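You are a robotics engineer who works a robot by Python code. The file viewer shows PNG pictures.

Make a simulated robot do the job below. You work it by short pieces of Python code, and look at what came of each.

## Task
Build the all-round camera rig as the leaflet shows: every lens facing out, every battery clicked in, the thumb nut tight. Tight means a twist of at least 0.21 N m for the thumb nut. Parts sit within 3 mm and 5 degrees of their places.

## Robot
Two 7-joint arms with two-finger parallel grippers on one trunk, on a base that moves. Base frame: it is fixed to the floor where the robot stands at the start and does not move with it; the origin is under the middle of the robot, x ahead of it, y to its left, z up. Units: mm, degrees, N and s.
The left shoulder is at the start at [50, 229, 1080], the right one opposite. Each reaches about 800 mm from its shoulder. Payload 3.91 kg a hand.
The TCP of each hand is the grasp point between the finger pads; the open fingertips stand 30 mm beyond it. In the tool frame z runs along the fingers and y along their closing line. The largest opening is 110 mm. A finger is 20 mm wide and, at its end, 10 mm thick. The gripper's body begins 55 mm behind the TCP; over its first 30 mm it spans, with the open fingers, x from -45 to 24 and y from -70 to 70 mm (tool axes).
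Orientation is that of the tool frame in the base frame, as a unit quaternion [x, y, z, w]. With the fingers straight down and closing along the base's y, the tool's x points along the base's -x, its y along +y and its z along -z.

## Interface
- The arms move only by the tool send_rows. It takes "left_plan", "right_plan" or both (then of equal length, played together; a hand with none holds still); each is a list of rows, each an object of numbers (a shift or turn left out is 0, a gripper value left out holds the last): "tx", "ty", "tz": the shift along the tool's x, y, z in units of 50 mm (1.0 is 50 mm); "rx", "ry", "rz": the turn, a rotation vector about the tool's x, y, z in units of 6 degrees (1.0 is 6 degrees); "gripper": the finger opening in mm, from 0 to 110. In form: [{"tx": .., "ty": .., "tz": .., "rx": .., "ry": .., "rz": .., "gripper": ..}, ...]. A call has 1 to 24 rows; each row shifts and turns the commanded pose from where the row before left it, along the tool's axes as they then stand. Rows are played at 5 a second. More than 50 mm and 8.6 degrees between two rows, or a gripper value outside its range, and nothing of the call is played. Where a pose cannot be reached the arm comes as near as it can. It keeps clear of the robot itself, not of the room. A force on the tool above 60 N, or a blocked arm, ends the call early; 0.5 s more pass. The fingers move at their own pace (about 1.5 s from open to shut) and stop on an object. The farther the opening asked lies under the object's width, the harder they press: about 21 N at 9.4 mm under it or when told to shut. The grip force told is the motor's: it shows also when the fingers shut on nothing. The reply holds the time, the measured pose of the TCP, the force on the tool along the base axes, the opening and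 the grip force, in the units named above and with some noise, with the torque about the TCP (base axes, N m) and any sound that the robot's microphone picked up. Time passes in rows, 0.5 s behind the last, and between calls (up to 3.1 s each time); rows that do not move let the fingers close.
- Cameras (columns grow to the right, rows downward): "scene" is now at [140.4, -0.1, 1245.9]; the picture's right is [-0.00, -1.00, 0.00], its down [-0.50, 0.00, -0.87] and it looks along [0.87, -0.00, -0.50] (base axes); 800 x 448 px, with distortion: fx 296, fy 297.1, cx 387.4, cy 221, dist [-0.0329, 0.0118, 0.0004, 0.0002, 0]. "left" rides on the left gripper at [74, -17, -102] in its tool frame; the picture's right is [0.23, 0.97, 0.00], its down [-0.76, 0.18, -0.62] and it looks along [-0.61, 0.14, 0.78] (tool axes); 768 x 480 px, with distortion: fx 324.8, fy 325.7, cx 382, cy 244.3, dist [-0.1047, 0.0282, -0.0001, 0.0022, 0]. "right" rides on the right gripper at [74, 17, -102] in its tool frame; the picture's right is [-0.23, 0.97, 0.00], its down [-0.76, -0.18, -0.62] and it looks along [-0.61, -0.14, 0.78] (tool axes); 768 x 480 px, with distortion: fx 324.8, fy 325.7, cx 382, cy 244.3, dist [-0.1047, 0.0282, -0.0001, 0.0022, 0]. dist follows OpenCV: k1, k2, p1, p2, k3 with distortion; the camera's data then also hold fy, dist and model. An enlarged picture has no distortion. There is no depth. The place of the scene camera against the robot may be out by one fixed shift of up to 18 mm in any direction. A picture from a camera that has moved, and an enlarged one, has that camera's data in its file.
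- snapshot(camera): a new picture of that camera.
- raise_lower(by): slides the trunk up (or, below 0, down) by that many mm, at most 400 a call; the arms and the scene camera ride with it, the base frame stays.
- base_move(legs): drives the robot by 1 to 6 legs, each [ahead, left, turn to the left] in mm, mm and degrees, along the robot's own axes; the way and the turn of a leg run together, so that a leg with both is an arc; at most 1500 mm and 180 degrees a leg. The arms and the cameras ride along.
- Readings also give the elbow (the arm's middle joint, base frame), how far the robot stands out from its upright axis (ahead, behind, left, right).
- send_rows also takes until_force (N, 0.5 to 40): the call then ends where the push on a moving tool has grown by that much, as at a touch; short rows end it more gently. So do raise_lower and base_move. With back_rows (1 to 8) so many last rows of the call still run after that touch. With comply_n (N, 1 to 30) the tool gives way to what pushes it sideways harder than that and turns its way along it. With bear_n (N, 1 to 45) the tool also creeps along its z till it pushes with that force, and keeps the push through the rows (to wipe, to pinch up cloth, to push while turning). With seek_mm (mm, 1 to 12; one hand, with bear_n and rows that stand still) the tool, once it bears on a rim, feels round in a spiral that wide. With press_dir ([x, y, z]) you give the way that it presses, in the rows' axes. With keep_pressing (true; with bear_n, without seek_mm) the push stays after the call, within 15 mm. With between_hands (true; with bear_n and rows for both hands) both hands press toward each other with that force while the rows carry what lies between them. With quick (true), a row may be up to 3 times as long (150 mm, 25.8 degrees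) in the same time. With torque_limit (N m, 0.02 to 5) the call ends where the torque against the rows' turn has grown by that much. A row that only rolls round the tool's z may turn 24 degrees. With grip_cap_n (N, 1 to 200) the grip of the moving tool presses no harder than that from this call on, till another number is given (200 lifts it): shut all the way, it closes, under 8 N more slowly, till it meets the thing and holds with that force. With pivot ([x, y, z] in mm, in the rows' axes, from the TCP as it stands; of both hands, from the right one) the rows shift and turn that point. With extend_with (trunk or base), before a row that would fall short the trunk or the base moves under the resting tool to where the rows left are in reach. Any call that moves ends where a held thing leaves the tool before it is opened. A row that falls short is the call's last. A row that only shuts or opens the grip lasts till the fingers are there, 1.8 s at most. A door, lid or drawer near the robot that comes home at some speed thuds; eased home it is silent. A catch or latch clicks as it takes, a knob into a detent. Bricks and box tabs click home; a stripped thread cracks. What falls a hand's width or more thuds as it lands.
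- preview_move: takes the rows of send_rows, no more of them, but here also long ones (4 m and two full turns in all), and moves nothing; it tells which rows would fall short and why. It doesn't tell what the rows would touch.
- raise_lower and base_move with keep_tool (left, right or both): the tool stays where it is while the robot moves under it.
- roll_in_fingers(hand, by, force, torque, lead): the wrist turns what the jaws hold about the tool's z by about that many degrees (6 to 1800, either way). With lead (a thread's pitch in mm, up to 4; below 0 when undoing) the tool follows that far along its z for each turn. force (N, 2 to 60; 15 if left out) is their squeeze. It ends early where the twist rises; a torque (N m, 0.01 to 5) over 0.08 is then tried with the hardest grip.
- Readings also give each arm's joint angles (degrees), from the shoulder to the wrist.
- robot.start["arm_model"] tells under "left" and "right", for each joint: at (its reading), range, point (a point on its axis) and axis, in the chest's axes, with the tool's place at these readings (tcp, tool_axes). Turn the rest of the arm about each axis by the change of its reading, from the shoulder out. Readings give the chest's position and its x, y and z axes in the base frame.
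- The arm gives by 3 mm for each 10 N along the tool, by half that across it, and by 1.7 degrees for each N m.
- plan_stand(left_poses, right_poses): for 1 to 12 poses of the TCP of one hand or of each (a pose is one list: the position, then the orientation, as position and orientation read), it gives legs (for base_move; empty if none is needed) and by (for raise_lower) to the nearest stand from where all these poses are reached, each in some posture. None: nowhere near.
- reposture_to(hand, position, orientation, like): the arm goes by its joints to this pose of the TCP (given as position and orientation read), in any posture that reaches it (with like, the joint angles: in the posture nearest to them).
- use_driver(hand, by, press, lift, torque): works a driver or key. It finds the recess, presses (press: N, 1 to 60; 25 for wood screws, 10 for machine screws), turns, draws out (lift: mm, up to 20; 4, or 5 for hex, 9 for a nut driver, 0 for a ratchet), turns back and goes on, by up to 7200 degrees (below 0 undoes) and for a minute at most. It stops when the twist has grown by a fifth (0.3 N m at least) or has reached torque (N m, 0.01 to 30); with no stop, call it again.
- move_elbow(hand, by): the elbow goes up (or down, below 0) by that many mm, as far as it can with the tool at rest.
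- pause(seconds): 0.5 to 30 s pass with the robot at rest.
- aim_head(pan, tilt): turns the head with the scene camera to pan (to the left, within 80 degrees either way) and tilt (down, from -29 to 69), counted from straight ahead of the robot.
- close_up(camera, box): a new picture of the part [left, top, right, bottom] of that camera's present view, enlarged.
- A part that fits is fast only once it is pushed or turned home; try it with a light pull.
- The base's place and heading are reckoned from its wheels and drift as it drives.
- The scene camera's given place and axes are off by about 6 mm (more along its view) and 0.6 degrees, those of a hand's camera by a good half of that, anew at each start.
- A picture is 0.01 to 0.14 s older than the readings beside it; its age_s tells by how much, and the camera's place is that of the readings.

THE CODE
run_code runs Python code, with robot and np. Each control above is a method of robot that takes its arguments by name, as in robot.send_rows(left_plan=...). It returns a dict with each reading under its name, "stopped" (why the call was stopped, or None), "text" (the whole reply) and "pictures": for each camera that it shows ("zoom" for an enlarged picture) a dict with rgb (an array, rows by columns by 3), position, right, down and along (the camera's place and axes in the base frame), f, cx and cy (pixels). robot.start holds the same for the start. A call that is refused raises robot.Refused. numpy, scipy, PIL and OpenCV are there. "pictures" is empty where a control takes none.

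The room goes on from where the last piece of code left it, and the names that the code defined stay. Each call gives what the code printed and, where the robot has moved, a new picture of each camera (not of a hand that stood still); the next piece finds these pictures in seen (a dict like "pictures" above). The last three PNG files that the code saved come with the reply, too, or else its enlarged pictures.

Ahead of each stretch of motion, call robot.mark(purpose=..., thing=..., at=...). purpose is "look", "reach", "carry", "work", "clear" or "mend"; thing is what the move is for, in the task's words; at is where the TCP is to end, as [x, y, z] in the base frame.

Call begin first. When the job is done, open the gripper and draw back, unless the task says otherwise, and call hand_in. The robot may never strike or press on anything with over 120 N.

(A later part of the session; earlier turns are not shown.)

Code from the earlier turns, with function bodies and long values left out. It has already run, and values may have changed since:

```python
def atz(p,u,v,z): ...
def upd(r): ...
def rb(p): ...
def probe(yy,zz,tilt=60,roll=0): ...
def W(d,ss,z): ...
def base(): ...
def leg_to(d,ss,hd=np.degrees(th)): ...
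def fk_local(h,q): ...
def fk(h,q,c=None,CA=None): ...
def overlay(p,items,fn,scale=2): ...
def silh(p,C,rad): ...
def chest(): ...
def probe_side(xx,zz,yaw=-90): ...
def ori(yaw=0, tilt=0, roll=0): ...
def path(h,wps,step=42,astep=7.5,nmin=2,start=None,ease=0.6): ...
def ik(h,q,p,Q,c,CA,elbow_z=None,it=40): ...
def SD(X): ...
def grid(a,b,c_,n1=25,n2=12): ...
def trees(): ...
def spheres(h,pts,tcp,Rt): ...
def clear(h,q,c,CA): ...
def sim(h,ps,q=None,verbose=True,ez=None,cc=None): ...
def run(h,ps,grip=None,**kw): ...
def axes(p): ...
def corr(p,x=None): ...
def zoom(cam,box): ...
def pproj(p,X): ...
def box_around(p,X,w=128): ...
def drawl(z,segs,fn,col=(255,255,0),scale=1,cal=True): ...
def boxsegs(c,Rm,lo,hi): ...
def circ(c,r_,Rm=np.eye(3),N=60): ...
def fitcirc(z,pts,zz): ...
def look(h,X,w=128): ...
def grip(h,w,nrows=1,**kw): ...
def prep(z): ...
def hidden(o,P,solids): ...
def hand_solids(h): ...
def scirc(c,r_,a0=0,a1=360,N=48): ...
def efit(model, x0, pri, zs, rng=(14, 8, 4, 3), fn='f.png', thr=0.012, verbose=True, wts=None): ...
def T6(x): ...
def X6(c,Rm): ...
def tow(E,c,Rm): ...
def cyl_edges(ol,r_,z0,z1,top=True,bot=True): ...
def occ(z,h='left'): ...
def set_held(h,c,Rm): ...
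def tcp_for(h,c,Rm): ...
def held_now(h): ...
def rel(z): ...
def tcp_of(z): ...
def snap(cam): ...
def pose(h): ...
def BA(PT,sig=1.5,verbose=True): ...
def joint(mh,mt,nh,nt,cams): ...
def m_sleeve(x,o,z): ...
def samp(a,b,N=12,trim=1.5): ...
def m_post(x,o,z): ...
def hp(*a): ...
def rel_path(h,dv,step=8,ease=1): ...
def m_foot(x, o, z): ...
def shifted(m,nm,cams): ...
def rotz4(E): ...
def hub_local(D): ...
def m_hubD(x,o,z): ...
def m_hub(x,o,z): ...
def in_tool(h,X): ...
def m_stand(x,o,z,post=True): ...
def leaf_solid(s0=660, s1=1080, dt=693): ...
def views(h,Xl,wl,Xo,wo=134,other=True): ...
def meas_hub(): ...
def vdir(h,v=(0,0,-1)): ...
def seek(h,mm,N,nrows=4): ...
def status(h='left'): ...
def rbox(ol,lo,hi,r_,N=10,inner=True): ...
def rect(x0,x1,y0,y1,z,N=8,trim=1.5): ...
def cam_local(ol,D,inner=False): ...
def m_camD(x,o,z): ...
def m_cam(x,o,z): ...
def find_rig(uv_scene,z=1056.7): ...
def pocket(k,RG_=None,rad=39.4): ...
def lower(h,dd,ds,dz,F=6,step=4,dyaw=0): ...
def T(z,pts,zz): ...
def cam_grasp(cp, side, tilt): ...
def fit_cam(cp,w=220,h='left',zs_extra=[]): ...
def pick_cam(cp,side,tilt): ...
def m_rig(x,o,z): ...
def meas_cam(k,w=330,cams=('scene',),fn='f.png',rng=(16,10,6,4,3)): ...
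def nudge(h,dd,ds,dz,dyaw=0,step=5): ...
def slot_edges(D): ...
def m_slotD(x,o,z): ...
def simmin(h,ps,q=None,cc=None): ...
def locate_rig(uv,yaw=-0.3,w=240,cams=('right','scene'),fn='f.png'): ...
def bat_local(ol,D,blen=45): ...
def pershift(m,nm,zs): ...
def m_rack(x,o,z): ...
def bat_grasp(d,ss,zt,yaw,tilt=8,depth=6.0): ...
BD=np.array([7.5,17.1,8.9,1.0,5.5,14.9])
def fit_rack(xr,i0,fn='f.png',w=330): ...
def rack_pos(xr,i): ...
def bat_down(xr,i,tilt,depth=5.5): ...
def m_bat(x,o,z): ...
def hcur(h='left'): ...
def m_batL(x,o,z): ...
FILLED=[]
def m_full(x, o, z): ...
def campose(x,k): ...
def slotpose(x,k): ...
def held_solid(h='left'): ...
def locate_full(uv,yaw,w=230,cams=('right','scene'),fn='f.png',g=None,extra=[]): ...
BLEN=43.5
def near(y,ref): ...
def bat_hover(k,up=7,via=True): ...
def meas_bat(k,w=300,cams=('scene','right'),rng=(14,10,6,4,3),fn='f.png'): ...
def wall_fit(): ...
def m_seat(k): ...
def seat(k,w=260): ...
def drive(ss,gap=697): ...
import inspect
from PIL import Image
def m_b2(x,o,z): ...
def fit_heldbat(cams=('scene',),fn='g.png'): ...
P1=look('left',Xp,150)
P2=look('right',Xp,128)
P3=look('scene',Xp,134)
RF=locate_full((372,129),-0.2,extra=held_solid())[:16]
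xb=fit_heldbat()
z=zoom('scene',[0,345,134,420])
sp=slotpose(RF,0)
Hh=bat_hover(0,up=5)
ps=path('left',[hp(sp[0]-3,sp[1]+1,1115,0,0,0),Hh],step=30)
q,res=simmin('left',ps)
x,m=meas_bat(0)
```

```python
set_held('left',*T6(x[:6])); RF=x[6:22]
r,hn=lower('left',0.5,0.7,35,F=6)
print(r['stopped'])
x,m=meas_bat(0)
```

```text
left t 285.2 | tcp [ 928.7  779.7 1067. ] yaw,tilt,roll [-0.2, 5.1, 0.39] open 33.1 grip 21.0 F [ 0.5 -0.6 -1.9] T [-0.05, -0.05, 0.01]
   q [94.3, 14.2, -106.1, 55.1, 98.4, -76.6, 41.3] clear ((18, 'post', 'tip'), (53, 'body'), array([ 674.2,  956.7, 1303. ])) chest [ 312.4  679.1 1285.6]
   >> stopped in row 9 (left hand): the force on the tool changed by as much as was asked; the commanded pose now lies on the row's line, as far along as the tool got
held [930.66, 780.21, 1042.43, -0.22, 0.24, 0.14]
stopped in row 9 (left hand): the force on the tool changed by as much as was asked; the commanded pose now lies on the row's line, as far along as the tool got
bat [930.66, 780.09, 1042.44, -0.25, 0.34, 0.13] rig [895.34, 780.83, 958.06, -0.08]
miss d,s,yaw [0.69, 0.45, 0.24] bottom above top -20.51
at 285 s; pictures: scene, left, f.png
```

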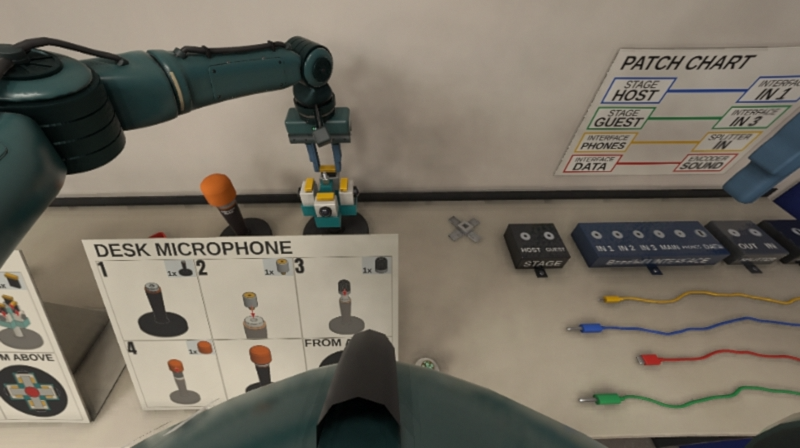

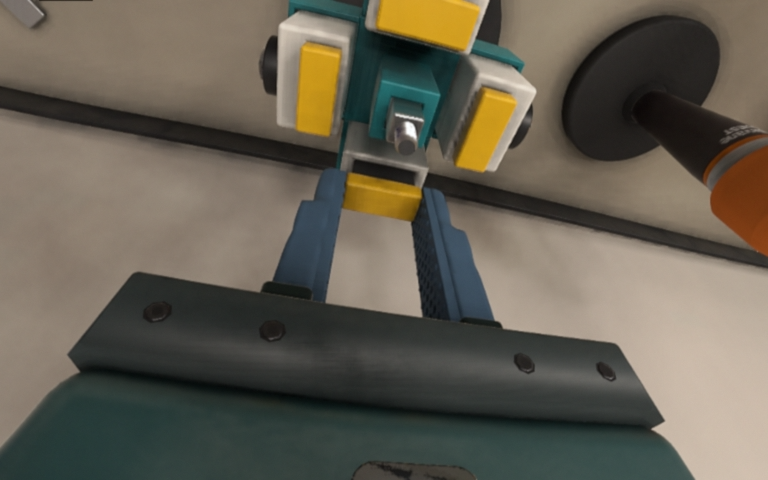

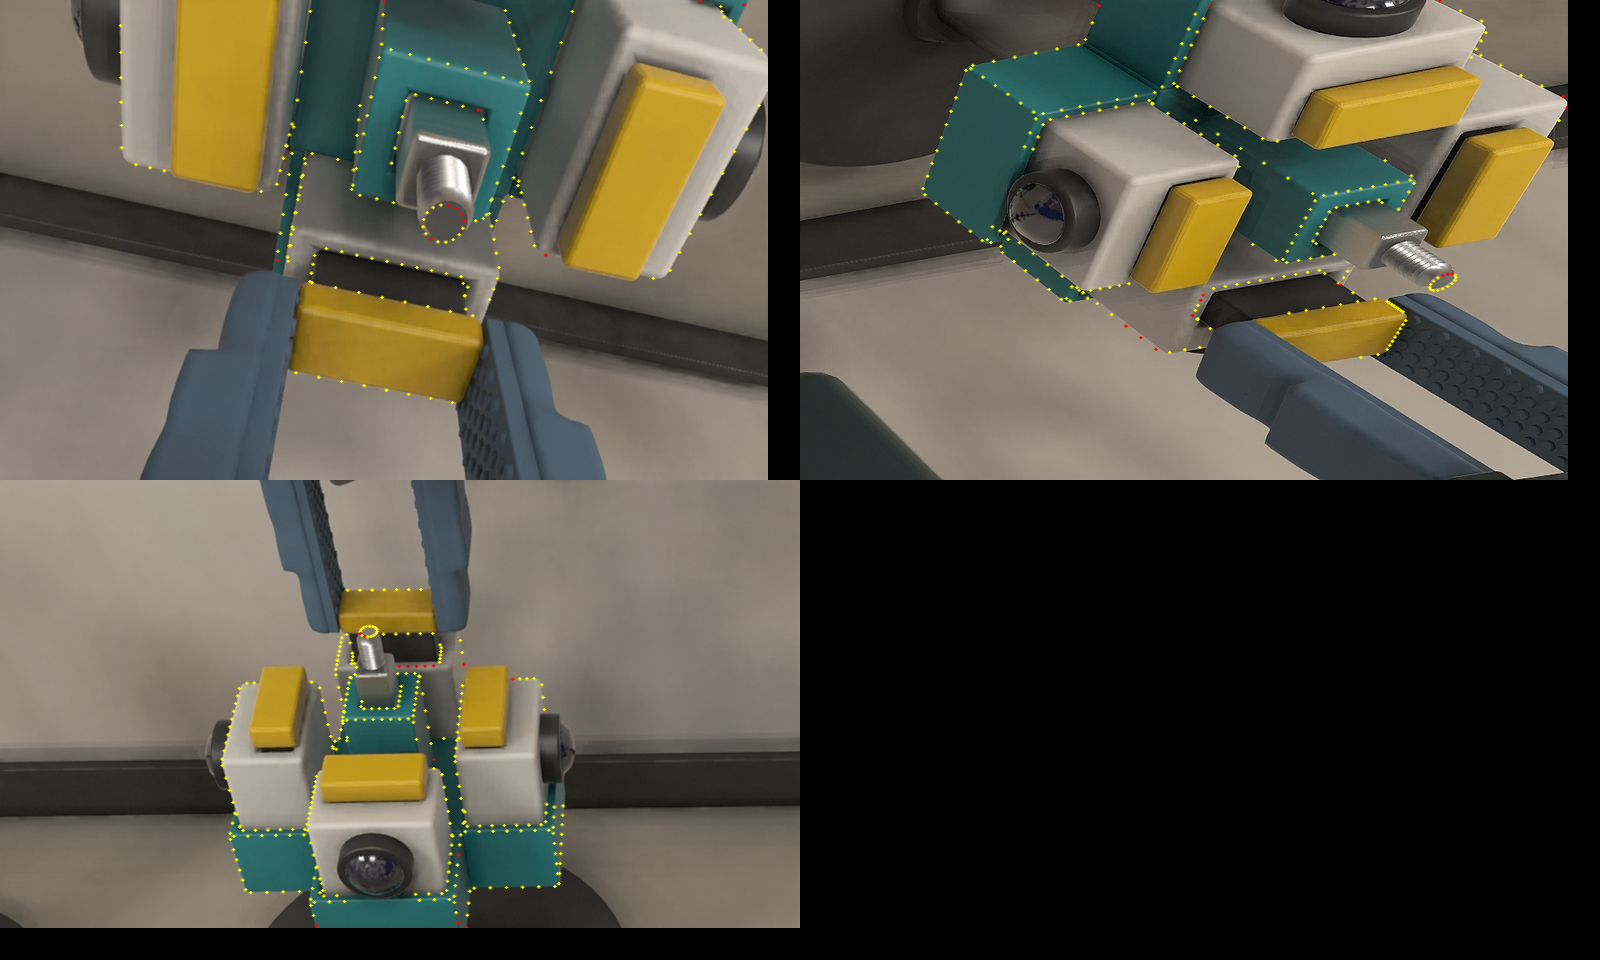

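```python
set_held('left',*T6(x[:6])); RF=x[6:22]
robot.mark(purpose='work',thing='battery',at=(pose('left')[0]-np.array([0,0,14])).tolist())
r=run('left',rel_path('left',W(0.3,0.3,-33),step=3.5),until_force=22)
print(r['stopped'], held_now('left'))
x,m=meas_bat(0)
```

```text
left t 287.7 | tcp [ 930.4  780.3 1050.1] yaw,tilt,roll [-0.1, 5.25, 0.36] open 33.1 grip 20.7 F [-0.3 -0.8 -0.7] T [-0.04, -0.01, -0.04]
   q [92.4, 14.2, -105.5, 54.7, 96.8, -75.5, 41.3] clear ((19, 'post', 'tip'), (53, 'body'), array([ 674.3,  956.6, 1293.1])) chest [ 312.1  679.1 1285.4]
   >> heard: snap
   >> stopped in row 10 (left hand): the force on the tool changed by as much as was asked; the commanded pose now lies on the row's line, as far along as the tool got
stopped in row 10 (left hand): the force on the tool changed by as much as was asked; the commanded pose now lies on the row's line, as far along as the tool got [ 932.4  780.7 1025.5   -0.1    0.2    0.1]
bat [932.28, 780.86, 1025.75, -0.15, 0.24, 0.17] rig [896.25, 780.77, 955.98, -0.24]
miss d,s,yaw [-0.08, -0.48, -0.04] bottom above top -35.12
at 288 s; pictures: scene, left, f.png
```

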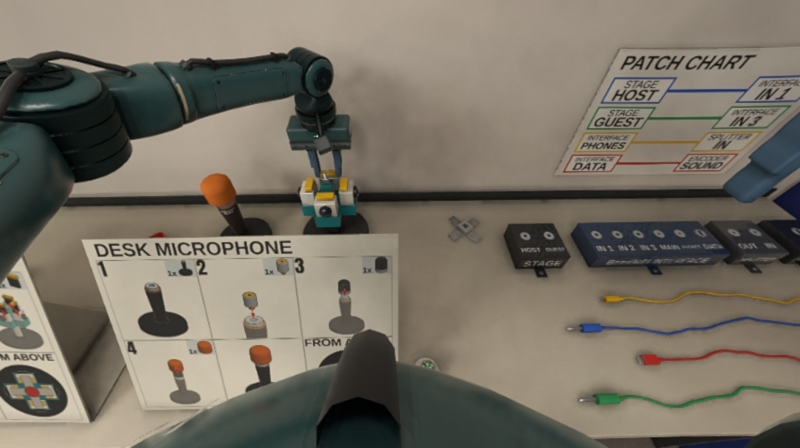

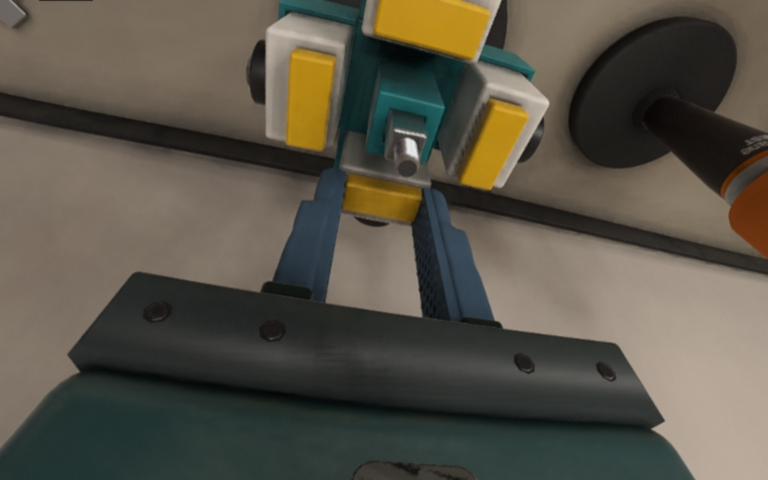

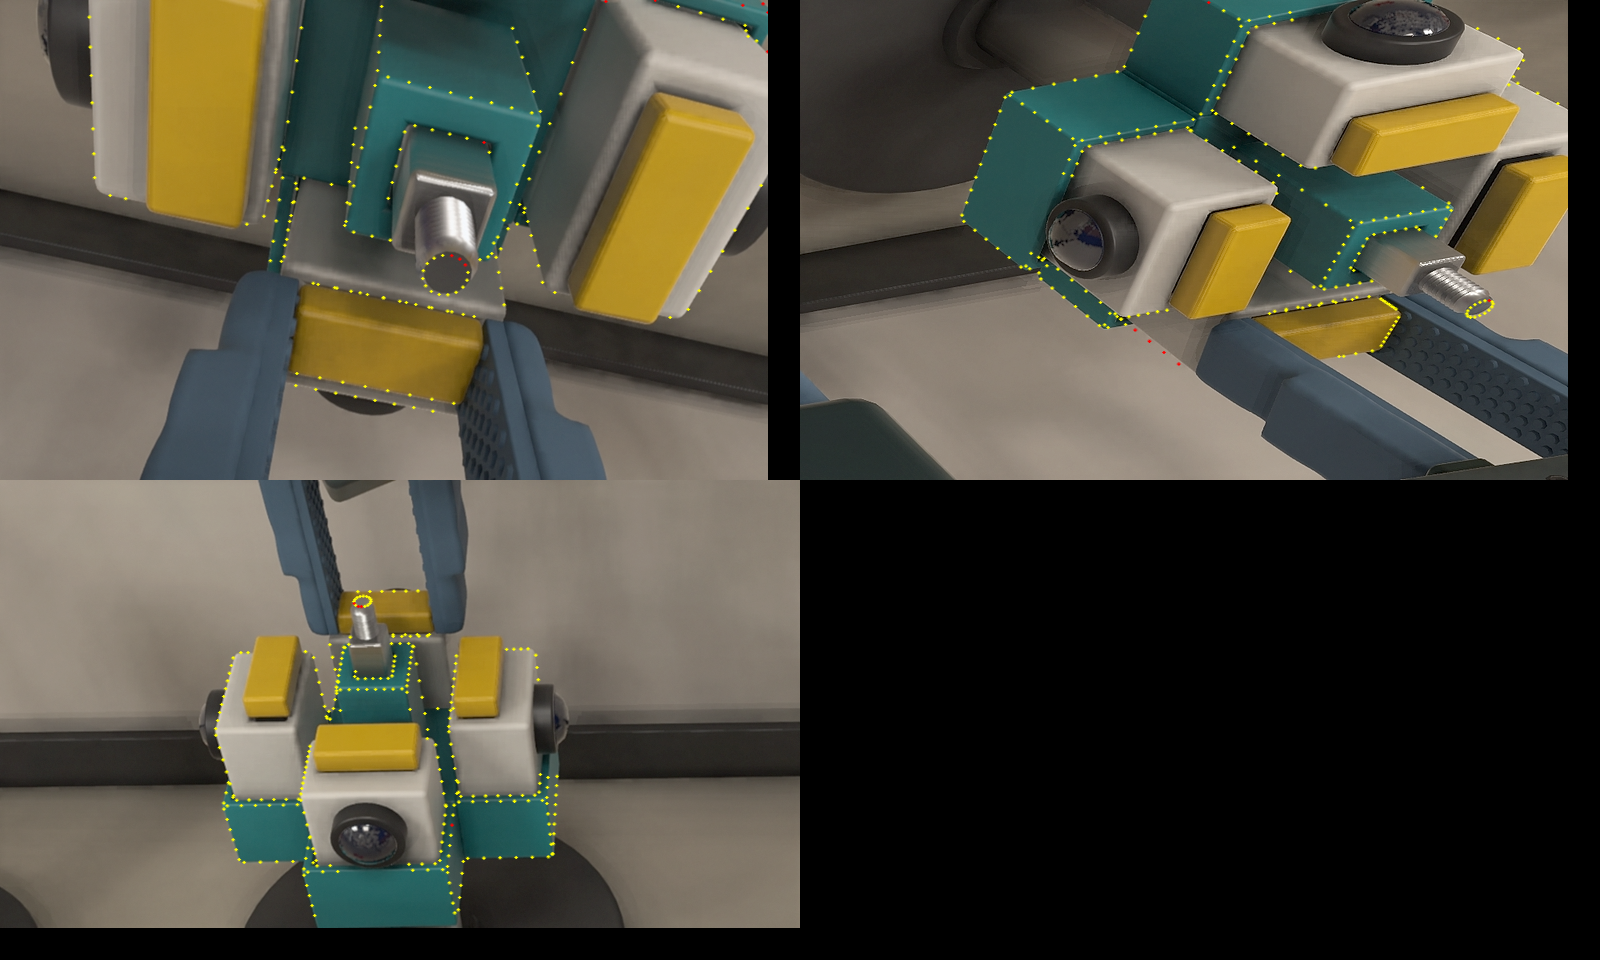

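```python
p0,Q0=pose('left')
robot.mark(purpose='clear',thing='battery',at=(p0+W(0,0,48)).tolist())
r=grip('left',44)
FILLED.append(0); RF=x[6:22]
sp=slotpose(RF,1); print(sp)
ztop=sp[2]+9.4
A=W(sp[0]-0.5,sp[1],ztop+30+8)
robot.mark(purpose='reach',thing='battery',at=A.tolist())
ps=path('left',[(p0+W(0.5,0,28),Q0),(p0+W(-4,10,48),ori(0,3,0)),(A+W(3,0,24),ori(0,1,0)),(A,ori(0,0,0))],step=18)
g=[44,44]+list(np.linspace(36,0,3))+[0]*(len(ps)-5)
for (p_,Q_),g_ in zip(ps,g): print(SD(p_)[0],g_)
```

```text
left t 288.3 | tcp [ 929.1  780.4 1052.8] yaw,tilt,roll [-0.11, 5.2, 0.36] open 43.9 grip 0.1 F [0.8 0.4 0.1] T [0.02, 0.02, -0.02]
   q [92.5, 14.4, -105.4, 55.0, 96.9, -75.6, 41.4] clear ((18, 'post', 'tip'), (53, 'body'), array([ 674.5,  957.6, 1293.8])) chest [ 312.5  679.1 1285.7]
   >> left_mean force: [-0.21, 0.11, 0.29]
   >> right_mean force: [0.0, -0.09, -0.38]
[ 896.4  816.7 1017.4   89.7    0.     0. ]
[ 930.   779.8 1064.2] 44
[ 930.9  781.  1082.3] 44
[ 926.6  790.1 1098.1] 36.0
[ 913.   803.9 1095.8] 18.0
[ 899.6  816.2 1089.9] 0.0
[ 896.7  817.  1075.7] 0
[ 895.9  816.7 1064.8] 0
at 288 s; pictures: scene, left
```

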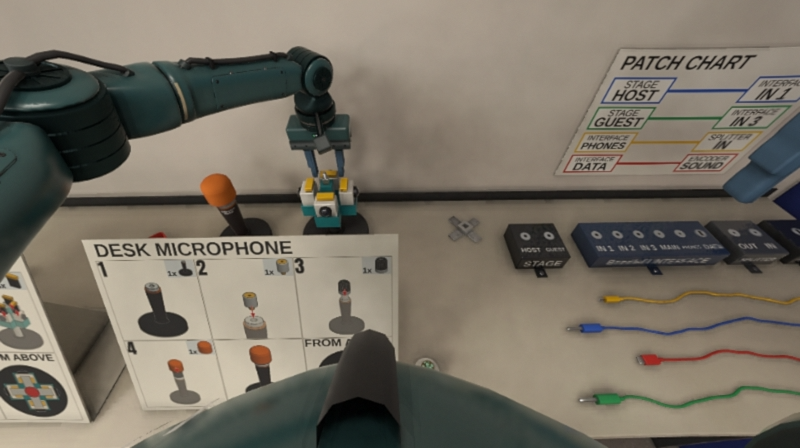

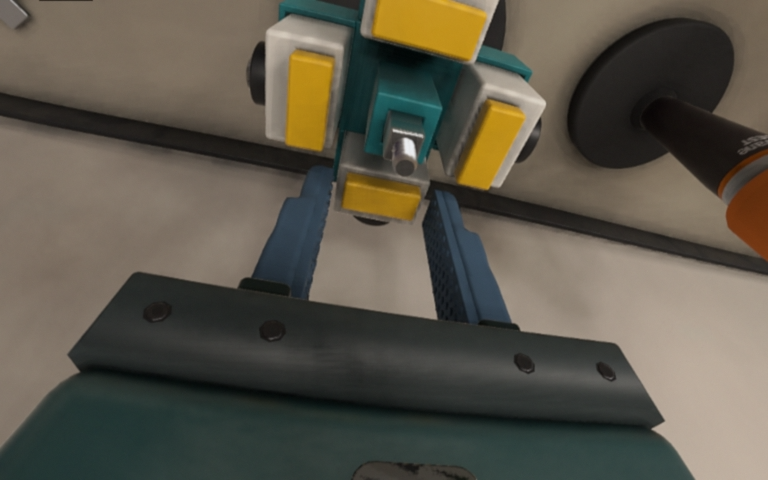

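```python
p0,Q0=pose('left')
A=W(sp[0]-0.5,sp[1],1091)
ps=path('left',[(p0+W(0.5,0,26),Q0),(p0+W(-6,10,45),ori(0,3,0)),(A,ori(0,0,0))],step=18)
g=[44,30]+[0]*(len(ps)-2)
for (p_,Q_),g_ in zip(ps,g): print(SD(p_)[0],g_)
r=run('left',ps,grip=g)
seat(1)
```

```text
[ 929.3  780.3 1063.6] 44
[ 929.6  780.5 1080.1] 30
[ 924.8  788.3 1096.7] 0
[ 916.1  797.9 1097.5] 0
[ 903.4  810.  1094.5] 0
[ 895.9  816.7 1091. ] 0
left t 290.1 | tcp [ 896.2  817.2 1090.2] yaw,tilt,roll [-0.1, 0.26, -0.05] open 0.0 grip 15.2 F [ 0.5 -0.4 -0.3] T [0.03, 0.0, -0.01]
   q [97.6, 23.2, -104.6, 65.8, 101.0, -82.2, 42.3] clear ((18, 'post', 'tip'), (81, 'body'), array([ 661.5, 1003.2, 1317.3])) chest [ 312.7  678.3 1283.6]
rig [895.93, 781.29, 957.05, -0.14] cams [-0.27, 0.27, -0.05, 0.29, -0.44, 0.05, -0.25, 0.42, -0.03, -0.03, -0.45, 0.36] battery x,y,top above camera,cap h [-0.55, -0.39, 9.34, 9.26]
at 290 s; pictures: scene, left, f.png
```

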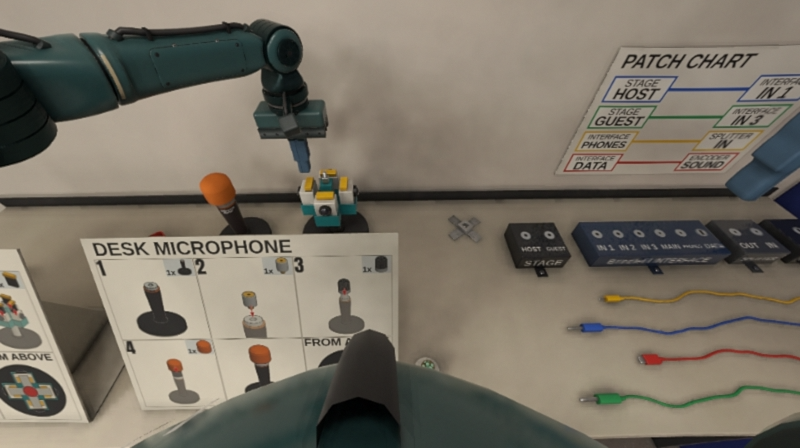

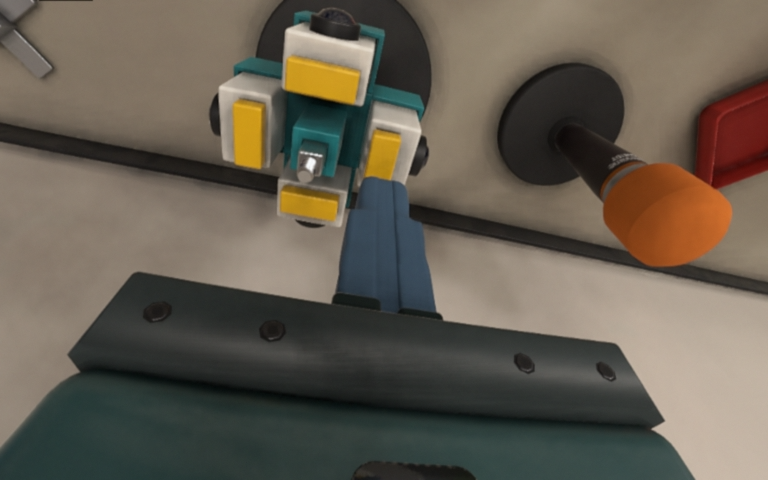

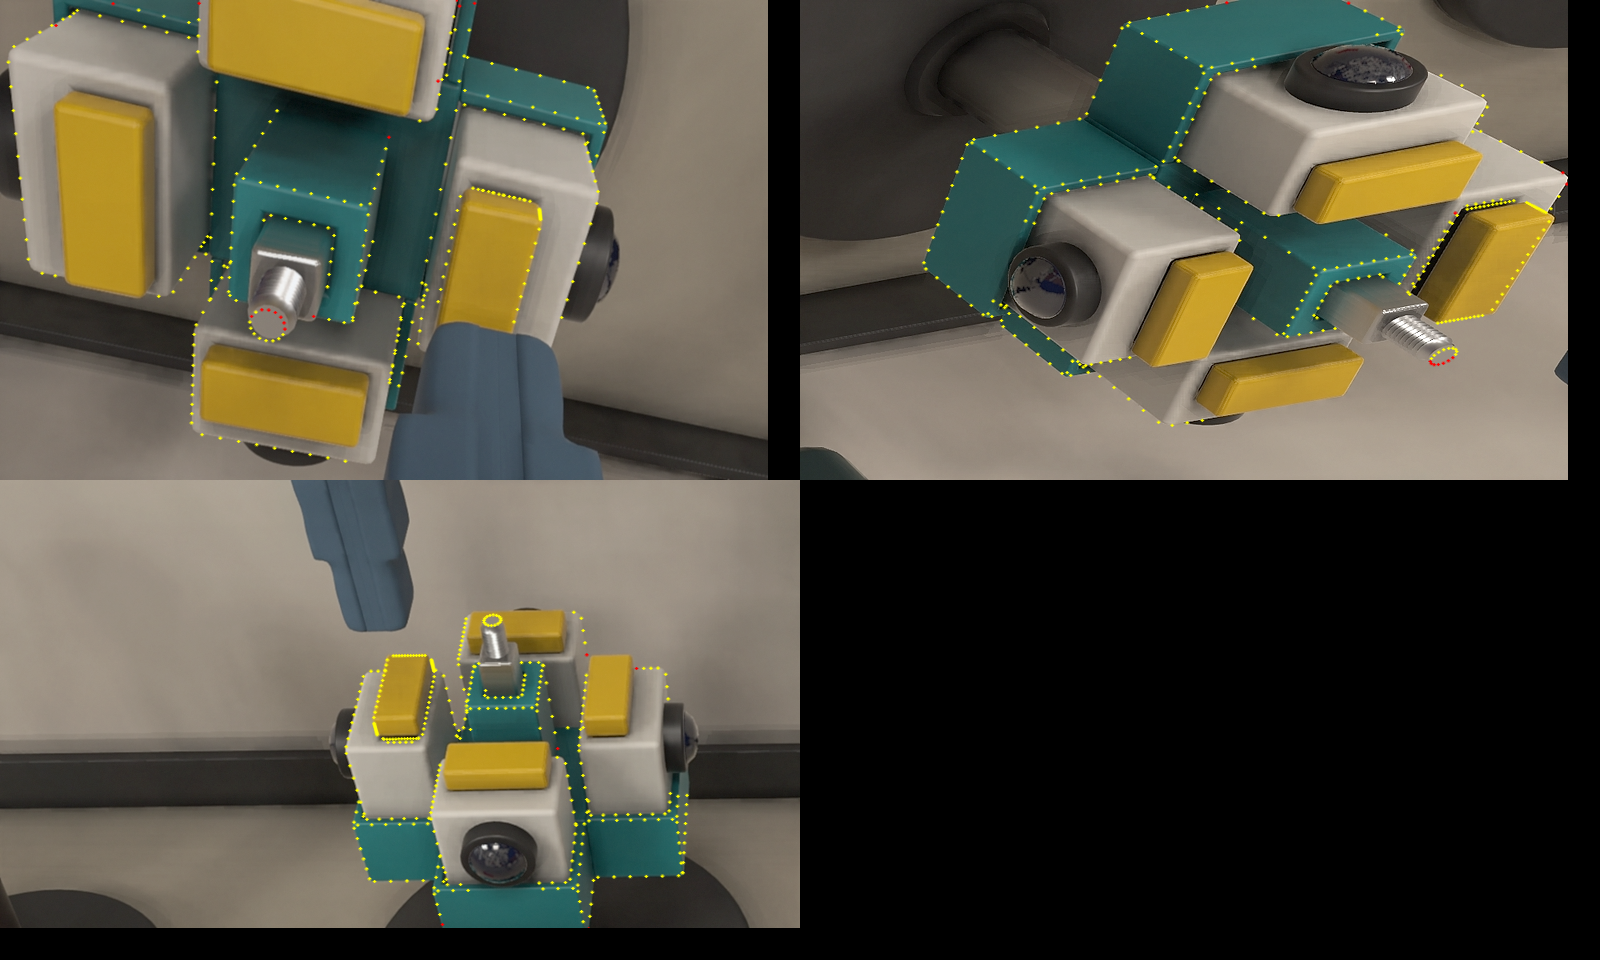

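```python
p0,Q0=pose('left')
robot.mark(purpose='work',thing='battery',at=(p0-W(0,0,34)).tolist())
zsq=list(np.arange(5,30.1,5))+list(np.arange(33.5,55,3.5))
r=run('left',[(p0-W(0,0.5*min(1,z_/25),z_),Q0) for z_ in zsq],until_force=22)
print(r['stopped'])
seat(1)
```

```text
left t 293.0 | tcp [ 897.   816.  1058.6] yaw,tilt,roll [-0.0, 0.31, -0.04] open 0.0 grip 15.5 F [-0.2  1.1  3.4] T [-0.01, 0.01, 0.02]
   q [93.9, 22.7, -104.4, 65.0, 98.7, -79.8, 42.4] clear ((10, 'post', 'tip'), (81, 'body'), array([ 663.4, 1000.5, 1298.7])) chest [ 312.2  678.4 1283.4]
   >> stopped in row 12 (left hand): the force on the tool changed by as much as was asked; the commanded pose now lies on the row's line, as far along as the tool got
stopped in row 12 (left hand): the force on the tool changed by as much as was asked; the commanded pose now lies on the row's line, as far along as the tool got
rig [896.03, 781.52, 956.66, -0.41] cams [0.06, 0.29, 0.05, -0.13, -0.47, 0.14, -0.23, 0.3, -0.12, -0.02, -0.42, 0.24] battery x,y,top above camera,cap h [-0.61, -0.35, 8.49, 8.83]
at 293 s; pictures: scene, left, f.png
```

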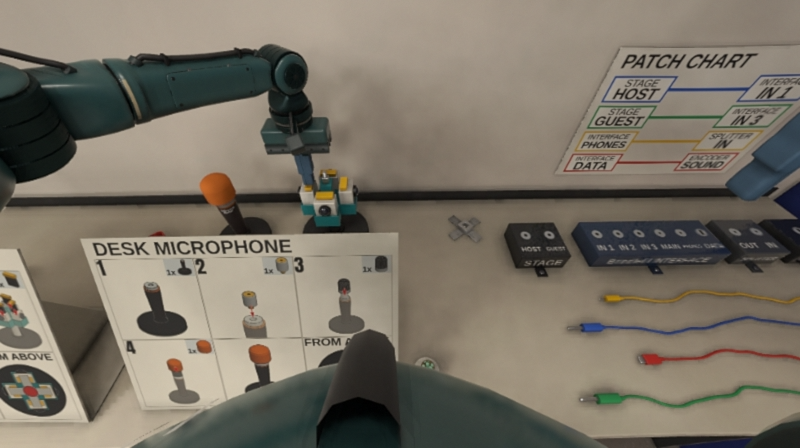

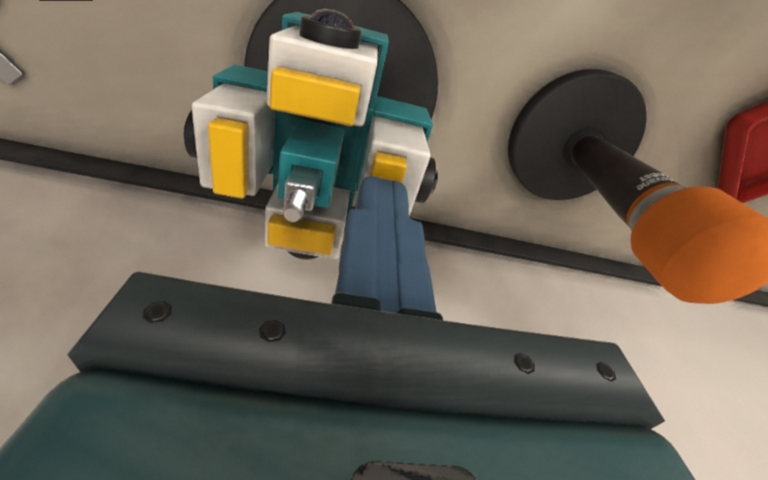

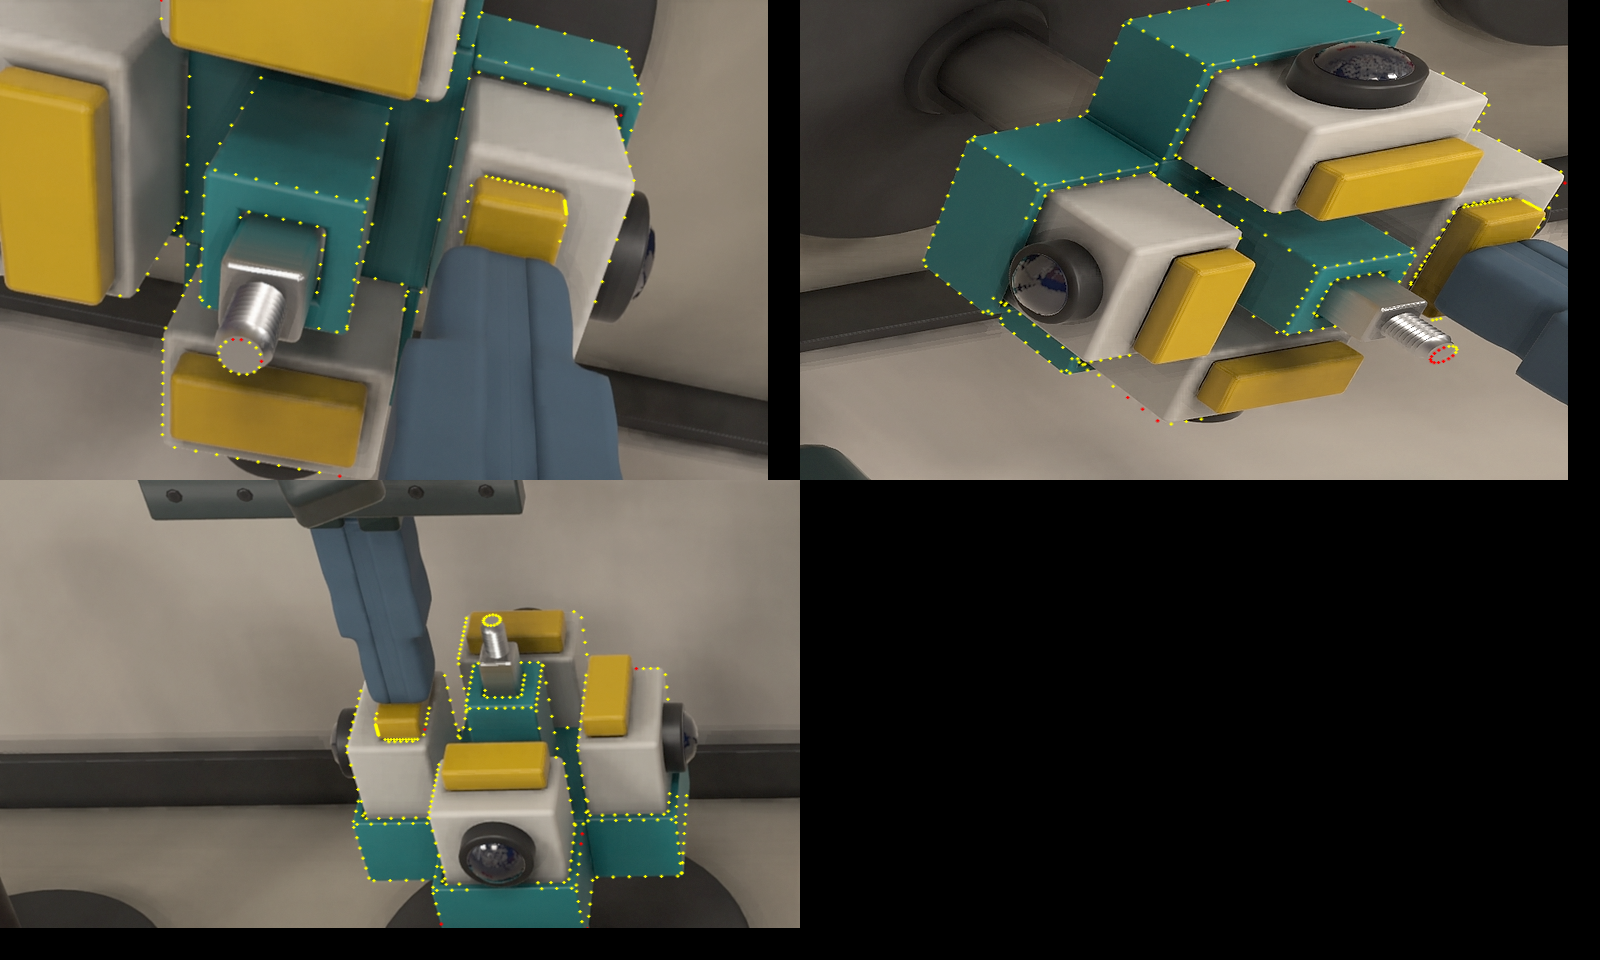

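```python
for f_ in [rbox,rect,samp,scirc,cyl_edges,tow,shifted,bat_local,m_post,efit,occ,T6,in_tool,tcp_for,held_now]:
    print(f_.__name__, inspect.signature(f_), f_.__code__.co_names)
o=snap('scene')['position']
E,so=m_batL(np.r_[900,780,1000,0,0,0,BLEN,BD[4],BD[5]],o,None)
print(type(E), len(E), [np.shape(e_) for e_ in E[:3]], E[0]); print(so[0])
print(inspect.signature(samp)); print(samp(np.array([0,0,0.]),np.array([10,0,0.])))
```

```text
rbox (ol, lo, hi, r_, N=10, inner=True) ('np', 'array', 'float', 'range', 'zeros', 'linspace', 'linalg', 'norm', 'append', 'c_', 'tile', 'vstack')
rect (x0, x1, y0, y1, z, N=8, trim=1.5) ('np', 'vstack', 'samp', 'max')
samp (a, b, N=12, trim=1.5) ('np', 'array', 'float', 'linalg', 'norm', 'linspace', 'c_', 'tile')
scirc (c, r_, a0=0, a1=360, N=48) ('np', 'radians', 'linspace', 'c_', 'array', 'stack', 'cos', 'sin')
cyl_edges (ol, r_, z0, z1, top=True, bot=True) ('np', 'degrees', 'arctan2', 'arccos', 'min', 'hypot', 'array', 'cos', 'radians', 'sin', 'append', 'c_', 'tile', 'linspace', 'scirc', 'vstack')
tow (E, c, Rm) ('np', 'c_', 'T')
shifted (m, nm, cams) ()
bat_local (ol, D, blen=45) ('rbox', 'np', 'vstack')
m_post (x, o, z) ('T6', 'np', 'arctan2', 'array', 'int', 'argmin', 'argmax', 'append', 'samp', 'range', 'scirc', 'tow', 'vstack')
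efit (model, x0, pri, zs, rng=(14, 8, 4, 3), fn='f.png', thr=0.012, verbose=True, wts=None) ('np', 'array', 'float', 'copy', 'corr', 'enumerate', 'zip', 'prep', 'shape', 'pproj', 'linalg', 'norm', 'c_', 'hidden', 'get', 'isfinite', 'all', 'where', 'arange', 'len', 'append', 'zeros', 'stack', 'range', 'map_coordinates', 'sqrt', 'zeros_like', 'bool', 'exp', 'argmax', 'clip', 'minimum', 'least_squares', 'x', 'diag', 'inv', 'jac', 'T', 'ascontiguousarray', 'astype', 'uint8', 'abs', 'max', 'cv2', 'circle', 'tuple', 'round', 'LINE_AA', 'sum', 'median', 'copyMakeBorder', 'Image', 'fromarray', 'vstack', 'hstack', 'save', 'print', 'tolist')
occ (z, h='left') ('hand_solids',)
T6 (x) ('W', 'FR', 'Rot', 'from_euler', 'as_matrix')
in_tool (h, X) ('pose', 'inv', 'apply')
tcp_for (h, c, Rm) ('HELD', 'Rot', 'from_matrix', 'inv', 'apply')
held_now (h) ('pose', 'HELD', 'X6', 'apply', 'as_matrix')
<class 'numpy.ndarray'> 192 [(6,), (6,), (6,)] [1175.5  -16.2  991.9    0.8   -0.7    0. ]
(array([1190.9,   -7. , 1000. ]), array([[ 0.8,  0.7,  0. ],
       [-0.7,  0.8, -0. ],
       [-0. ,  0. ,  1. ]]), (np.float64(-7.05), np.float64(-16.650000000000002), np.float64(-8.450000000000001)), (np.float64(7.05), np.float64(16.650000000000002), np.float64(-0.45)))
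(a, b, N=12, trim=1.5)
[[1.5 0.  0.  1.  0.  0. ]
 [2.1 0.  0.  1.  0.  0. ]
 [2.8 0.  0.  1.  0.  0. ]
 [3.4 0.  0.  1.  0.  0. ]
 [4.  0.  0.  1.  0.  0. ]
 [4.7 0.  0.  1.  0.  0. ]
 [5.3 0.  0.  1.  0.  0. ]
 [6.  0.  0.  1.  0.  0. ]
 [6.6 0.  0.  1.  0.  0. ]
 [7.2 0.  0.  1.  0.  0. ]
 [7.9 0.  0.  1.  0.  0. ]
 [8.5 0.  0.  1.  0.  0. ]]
at 293 s; pictures: none, as the robot has not moved
```

```python
def plate_local(ol,D,hole=True):
    L,w,t,b,hb,hh=D
    Es=[];so=[]
    boxes=[((b-1,-w,0),(L,w,t)),((-L,-w,0),(-b+1,w,t)),((-w,b-1,0),(w,L,t)),((-w,-L,0),(w,-b+1,t))]
    for lo,hi in boxes:
        E=rbox(ol,lo,hi,0.5,N=8,inner=False)
        E=E[np.max(np.abs(E[:,:2]),1)>b+1.5] if False else E
        Es.append(E); so.append((tuple(np.array(lo)+0.4),tuple(np.array(hi)-0.4)))
    Es.append(rbox(ol,(-b,-b,0),(b,b,hb),0.5,N=8,inner=True)); so.append(((-b+.4,-b+.4,0.4),(b-.4,b-.4,hb-.4)))
    if hole: Es.append(rect(-hh,hh,-hh,hh,hb,N=5,trim=1.2))
    return np.vstack(Es),so
def m_plateD(x,o,z):
    c,Rm=T6(x[:6]); E,so=plate_local((o-c)@Rm,x[6:12])
    return tow(E,c,Rm),[(c,Rm,a,b) for a,b in so]
# triangulate a few points
def Tz(z,u,v,zz): return SD(atz(corr(z),u,v,zz))[0]
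print(Tz(P2,1193-800,255,873),Tz(P3,395,702-480,873),Tz(P1,292,232,873))
for u,v in [(1282,121),(1321,160),(1115,133),(1064,176),(1053,311),(1093,343),(1248,334),(1298,296)]:
    print(Tz(P2,u-800,v,862.5))
print()
for u,v in [(1198,206),(1250,253),(1185,305),(1134,257)]:
    print(Tz(P2,u-800,v,873))
```

```text
[902.9 464.3 873. ] [901.6 463.5 873. ] [900.8 461.8 873. ]
[865.2 496.  862.5]
[882.4 508.2 862.5]
[858.2 443.9 862.5]
[870.5 426.6 862.5]
[922.8 418.6 862.5]
[939.2 431.1 862.5]
[946.9 483.6 862.5]
[934.6 500.6 862.5]

[884.4 466.6 873. ]
[906.1 482.6 873. ]
[922.3 460.9 873. ]
[899.5 445.4 873. ]
at 293 s; pictures: none, as the robot has not moved
```

```python
zs=[P2,P3,P1]
for z_ in zs: z_.pop('occ',None)
def mm(x,o,z):
    xx=np.array(x[:12],float)
    if z is P3: xx[:3]+=x[12:15]
    if z is P1: xx[:3]+=x[15:18]
    return m_plateD(xx,o,z)
x0=np.r_[902.6,463.7,859.7,36.5,0,0, 48.3,10.6,3,13.6,13,7, -1,0,0, -2,-2,0]
xp=efit(mm,x0,(2,2,0.5,2,0.1,0.1, 2,1,1,1,2,1, 2,2,2, 3,3,3),zs,rng=(10,6,4,3))
print(xp)
```

```text
fit [903.7, 463.83, 859.8, 36.31, 0.02, -0.01, 47.68, 10.47, 2.09, 14.02, 12.47, 6.66, -0.94, -1.11, -0.44, -2.44, -2.28, 0.06] +- [0.36, 0.13, 0.48, 0.11, 0.09, 0.09, 0.13, 0.09, 0.29, 0.07, 0.23, 0.15, 1.06, 0.61, 1.28, 0.42, 1.04, 1.18] [(195, 0.32), (194, 0.33), (167, 0.48)]
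[903.7 463.8 859.8  36.3   0.   -0.   47.7  10.5   2.1  14.   12.5   6.7
  -0.9  -1.1  -0.4  -2.4  -2.3   0.1]
at 293 s; pictures: f.png
```

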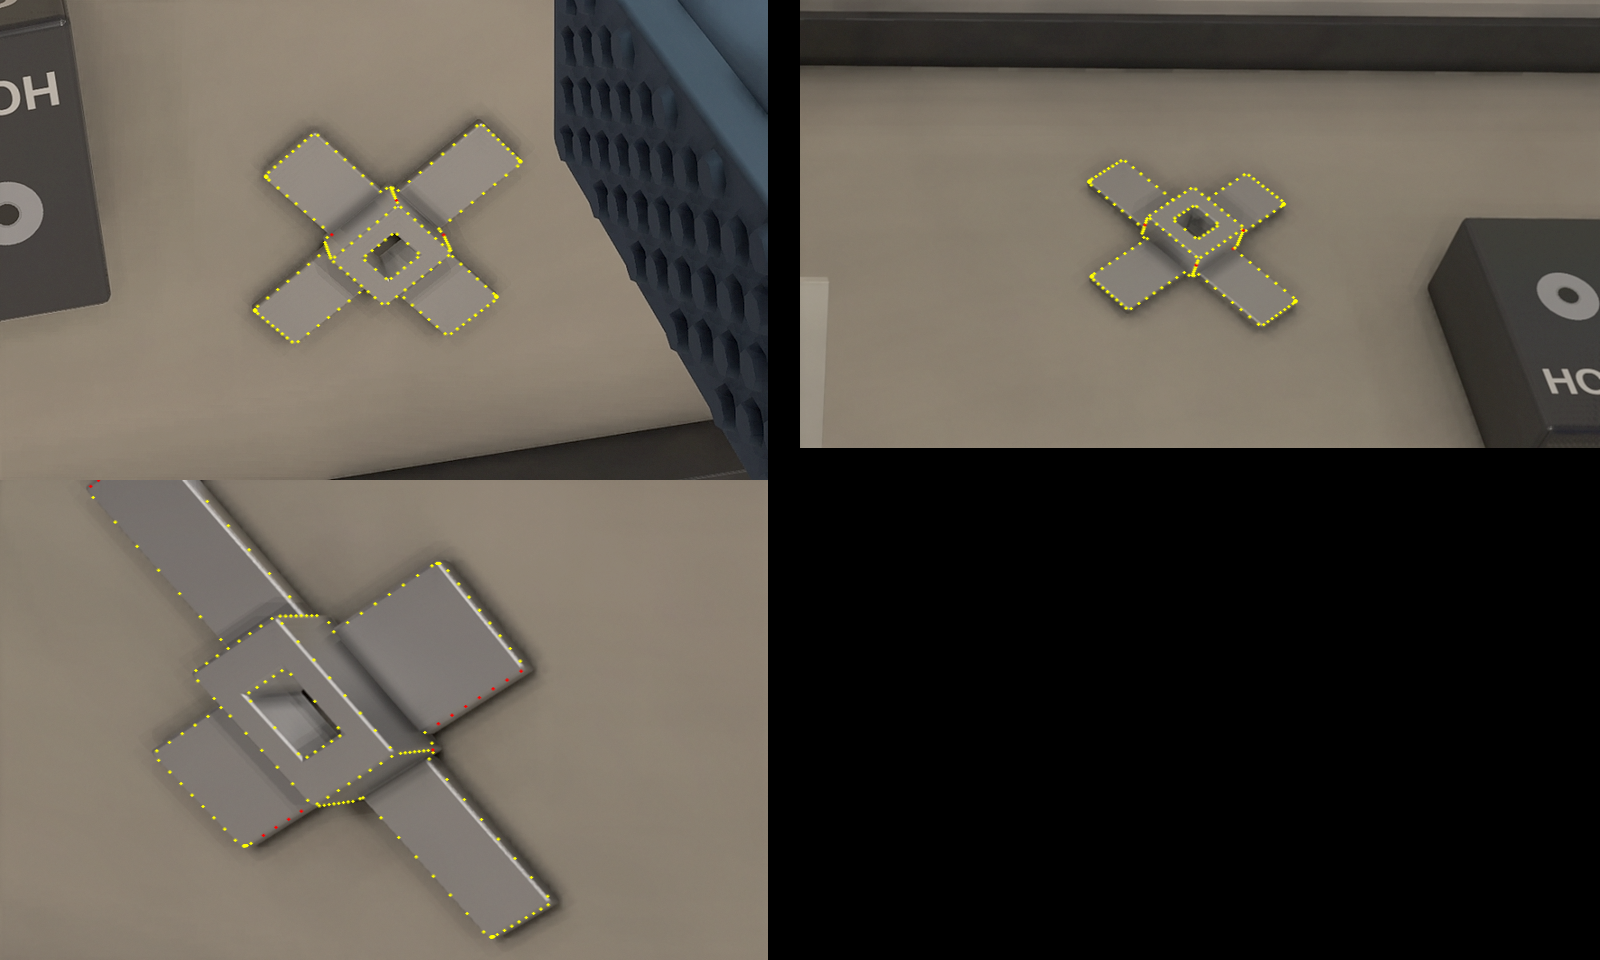

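```python
PD=xp[6:12].copy()
def m_plate(x,o,z): return m_plateD(np.r_[x[:6],PD],o,z)
# present pose of the plate
Xg=W(908,462,866)
za,zb=look('right',Xg,128),look('scene',Xg,134)
za=occ(za,'right')
def mm(x,o,z):
    xx=np.array(x[:6],float)
    if z is za: xx[:3]+=x[6:9]
    return m_plate(xx,o,z)
xq=efit(mm,np.r_[908,462,859.7,36.3,0,0,0,0,0],(5,5,0.5,2,0.1,0.1,2,2,2),[zb,za],rng=(22,14,8,4,3))
OFF=np.array([-23.,-19.,0])
c0,CA0=chest()
for sb in (340,380,420,460,500):
  for yw,tl in ((36,0),(36,5),(-54,0)):
    G,Qc=bat_grasp(xq[0],xq[1],872.3,yw,tl,8)
    cc=(W(314,sb,1285),CA0)
    st=(W(885,sb+110,1130),ori(10,0,0))
    ps=path('left',[(G+W(0,0,60),Qc),(G,Qc)],start=st)
    q,res=simmin('left',ps,cc=cc)
    print(sb,yw,tl,res)
print([j['range'] for j in robot.start['arm_model']['left']['joints']] if 'joints' in robot.start['arm_model']['left'] else robot.start['arm_model']['left'].keys())
```

```text
fit [907.56, 460.37, 859.66, 36.38, 0.02, -0.01, 0.63, 0.81, 0.15] +- [0.43, 0.23, 0.47, 0.16, 0.1, 0.1, 0.93, 0.39, 1.25] [(197, 0.35), (169, 0.36)]
340 36 0 ((49, 'micleaf', 'upper', 5), 'wall', 37, 'err', np.float64(0.0), 'elb', [668.0, 597.0, 1205.0], [76.0, 10.0, -109.0, 42.0, 97.0, -66.0, 70.0])
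340 36 5 ((51, 'micleaf', 'upper', 5), 'wall', 44, 'err', np.float64(0.0), 'elb', [669.0, 605.0, 1212.0], [78.0, 12.0, -111.0, 49.0, 91.0, -63.0, 78.0])
340 -54 0 ((44, 'micleaf', 'upper', 9), 'wall', 31, 'err', np.float64(0.0), 'elb', [667.0, 598.0, 1201.0], [75.0, 11.0, -106.0, 42.0, 94.0, -67.0, -20.0])
380 36 0 ((42, 'micleaf', 'upper', 5), 'wall', 37, 'err', np.float64(0.0), 'elb', [668.0, 601.0, 1200.0], [75.0, 4.0, -108.0, 36.0, 97.0, -67.0, 71.0])
380 36 5 ((44, 'micleaf', 'upper', 5), 'wall', 44, 'err', np.float64(0.0), 'elb', [670.0, 610.0, 1207.0], [77.0, 5.0, -111.0, 43.0, 92.0, -64.0, 78.0])
380 -54 0 ((39, 'micleaf', 'upper', 9), 'wall', 31, 'err', np.float64(0.0), 'elb', [667.0, 602.0, 1196.0], [74.0, 4.0, -105.0, 36.0, 94.0, -68.0, -19.0])
420 36 0 ((41, 'micleaf', 'upper', 6), 'wall', 37, 'err', np.float64(0.0), 'elb', [662.0, 595.0, 1193.0], [74.0, -5.0, -108.0, 25.0, 98.0, -68.0, 69.0])
420 36 5 ((39, 'micleaf', 'upper', 6), 'wall', 44, 'err', np.float64(0.0), 'elb', [666.0, 609.0, 1200.0], [75.0, -2.0, -111.0, 35.0, 93.0, -65.0, 78.0])
420 -54 0 ((39, 'micleaf', 'upper', 9), 'wall', 31, 'err', np.float64(0.0), 'elb', [661.0, 596.0, 1190.0], [73.0, -5.0, -105.0, 25.0, 95.0, -69.0, -21.0])
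460 36 0 ((48, 'micleaf', 'upper', 7), 'wall', 37, 'err', np.float64(6.6), 'elb', [645.0, 584.0, 1186.0], [71.0, -15.0, -107.0, 12.0, 99.0, -70.0, 65.0])
460 36 5 ((43, 'micleaf', 'upper', 6), 'wall', 44, 'err', np.float64(0.0), 'elb', [649.0, 590.0, 1189.0], [72.0, -13.0, -110.0, 18.0, 95.0, -67.0, 72.0])
460 -54 0 ((43, 'micleaf', 'upper', 9), 'wall', 31, 'err', np.float64(6.9), 'elb', [648.0, 591.0, 1186.0], [72.0, -13.0, -105.0, 15.0, 96.0, -70.0, -23.0])
500 36 0 ((33, 'micleaf', 'fore', 8), 'wall', 39, 'err', np.float64(21.7), 'elb', [642.0, 615.0, 1188.0], [72.0, -16.0, -108.0, 15.0, 99.0, -69.0, 70.0])
500 36 5 ((40, 'micleaf', 'upper', 8), 'wall', 44, 'err', np.float64(14.6), 'elb', [638.0, 606.0, 1187.0], [72.0, -18.0, -111.0, 15.0, 95.0, -68.0, 74.0])
500 -54 0 ((52, 'micleaf', 'fore', 9), 'wall', 34, 'err', np.float64(22.0), 'elb', [626.0, 586.0, 1183.0], [70.0, -22.0, -105.0, 2.0, 96.0, -71.0, -26.0])
dict_keys(['at', 'range', 'point', 'axis', 'slides', 'tcp', 'tool_axes'])
at 293 s; pictures: f.png
```

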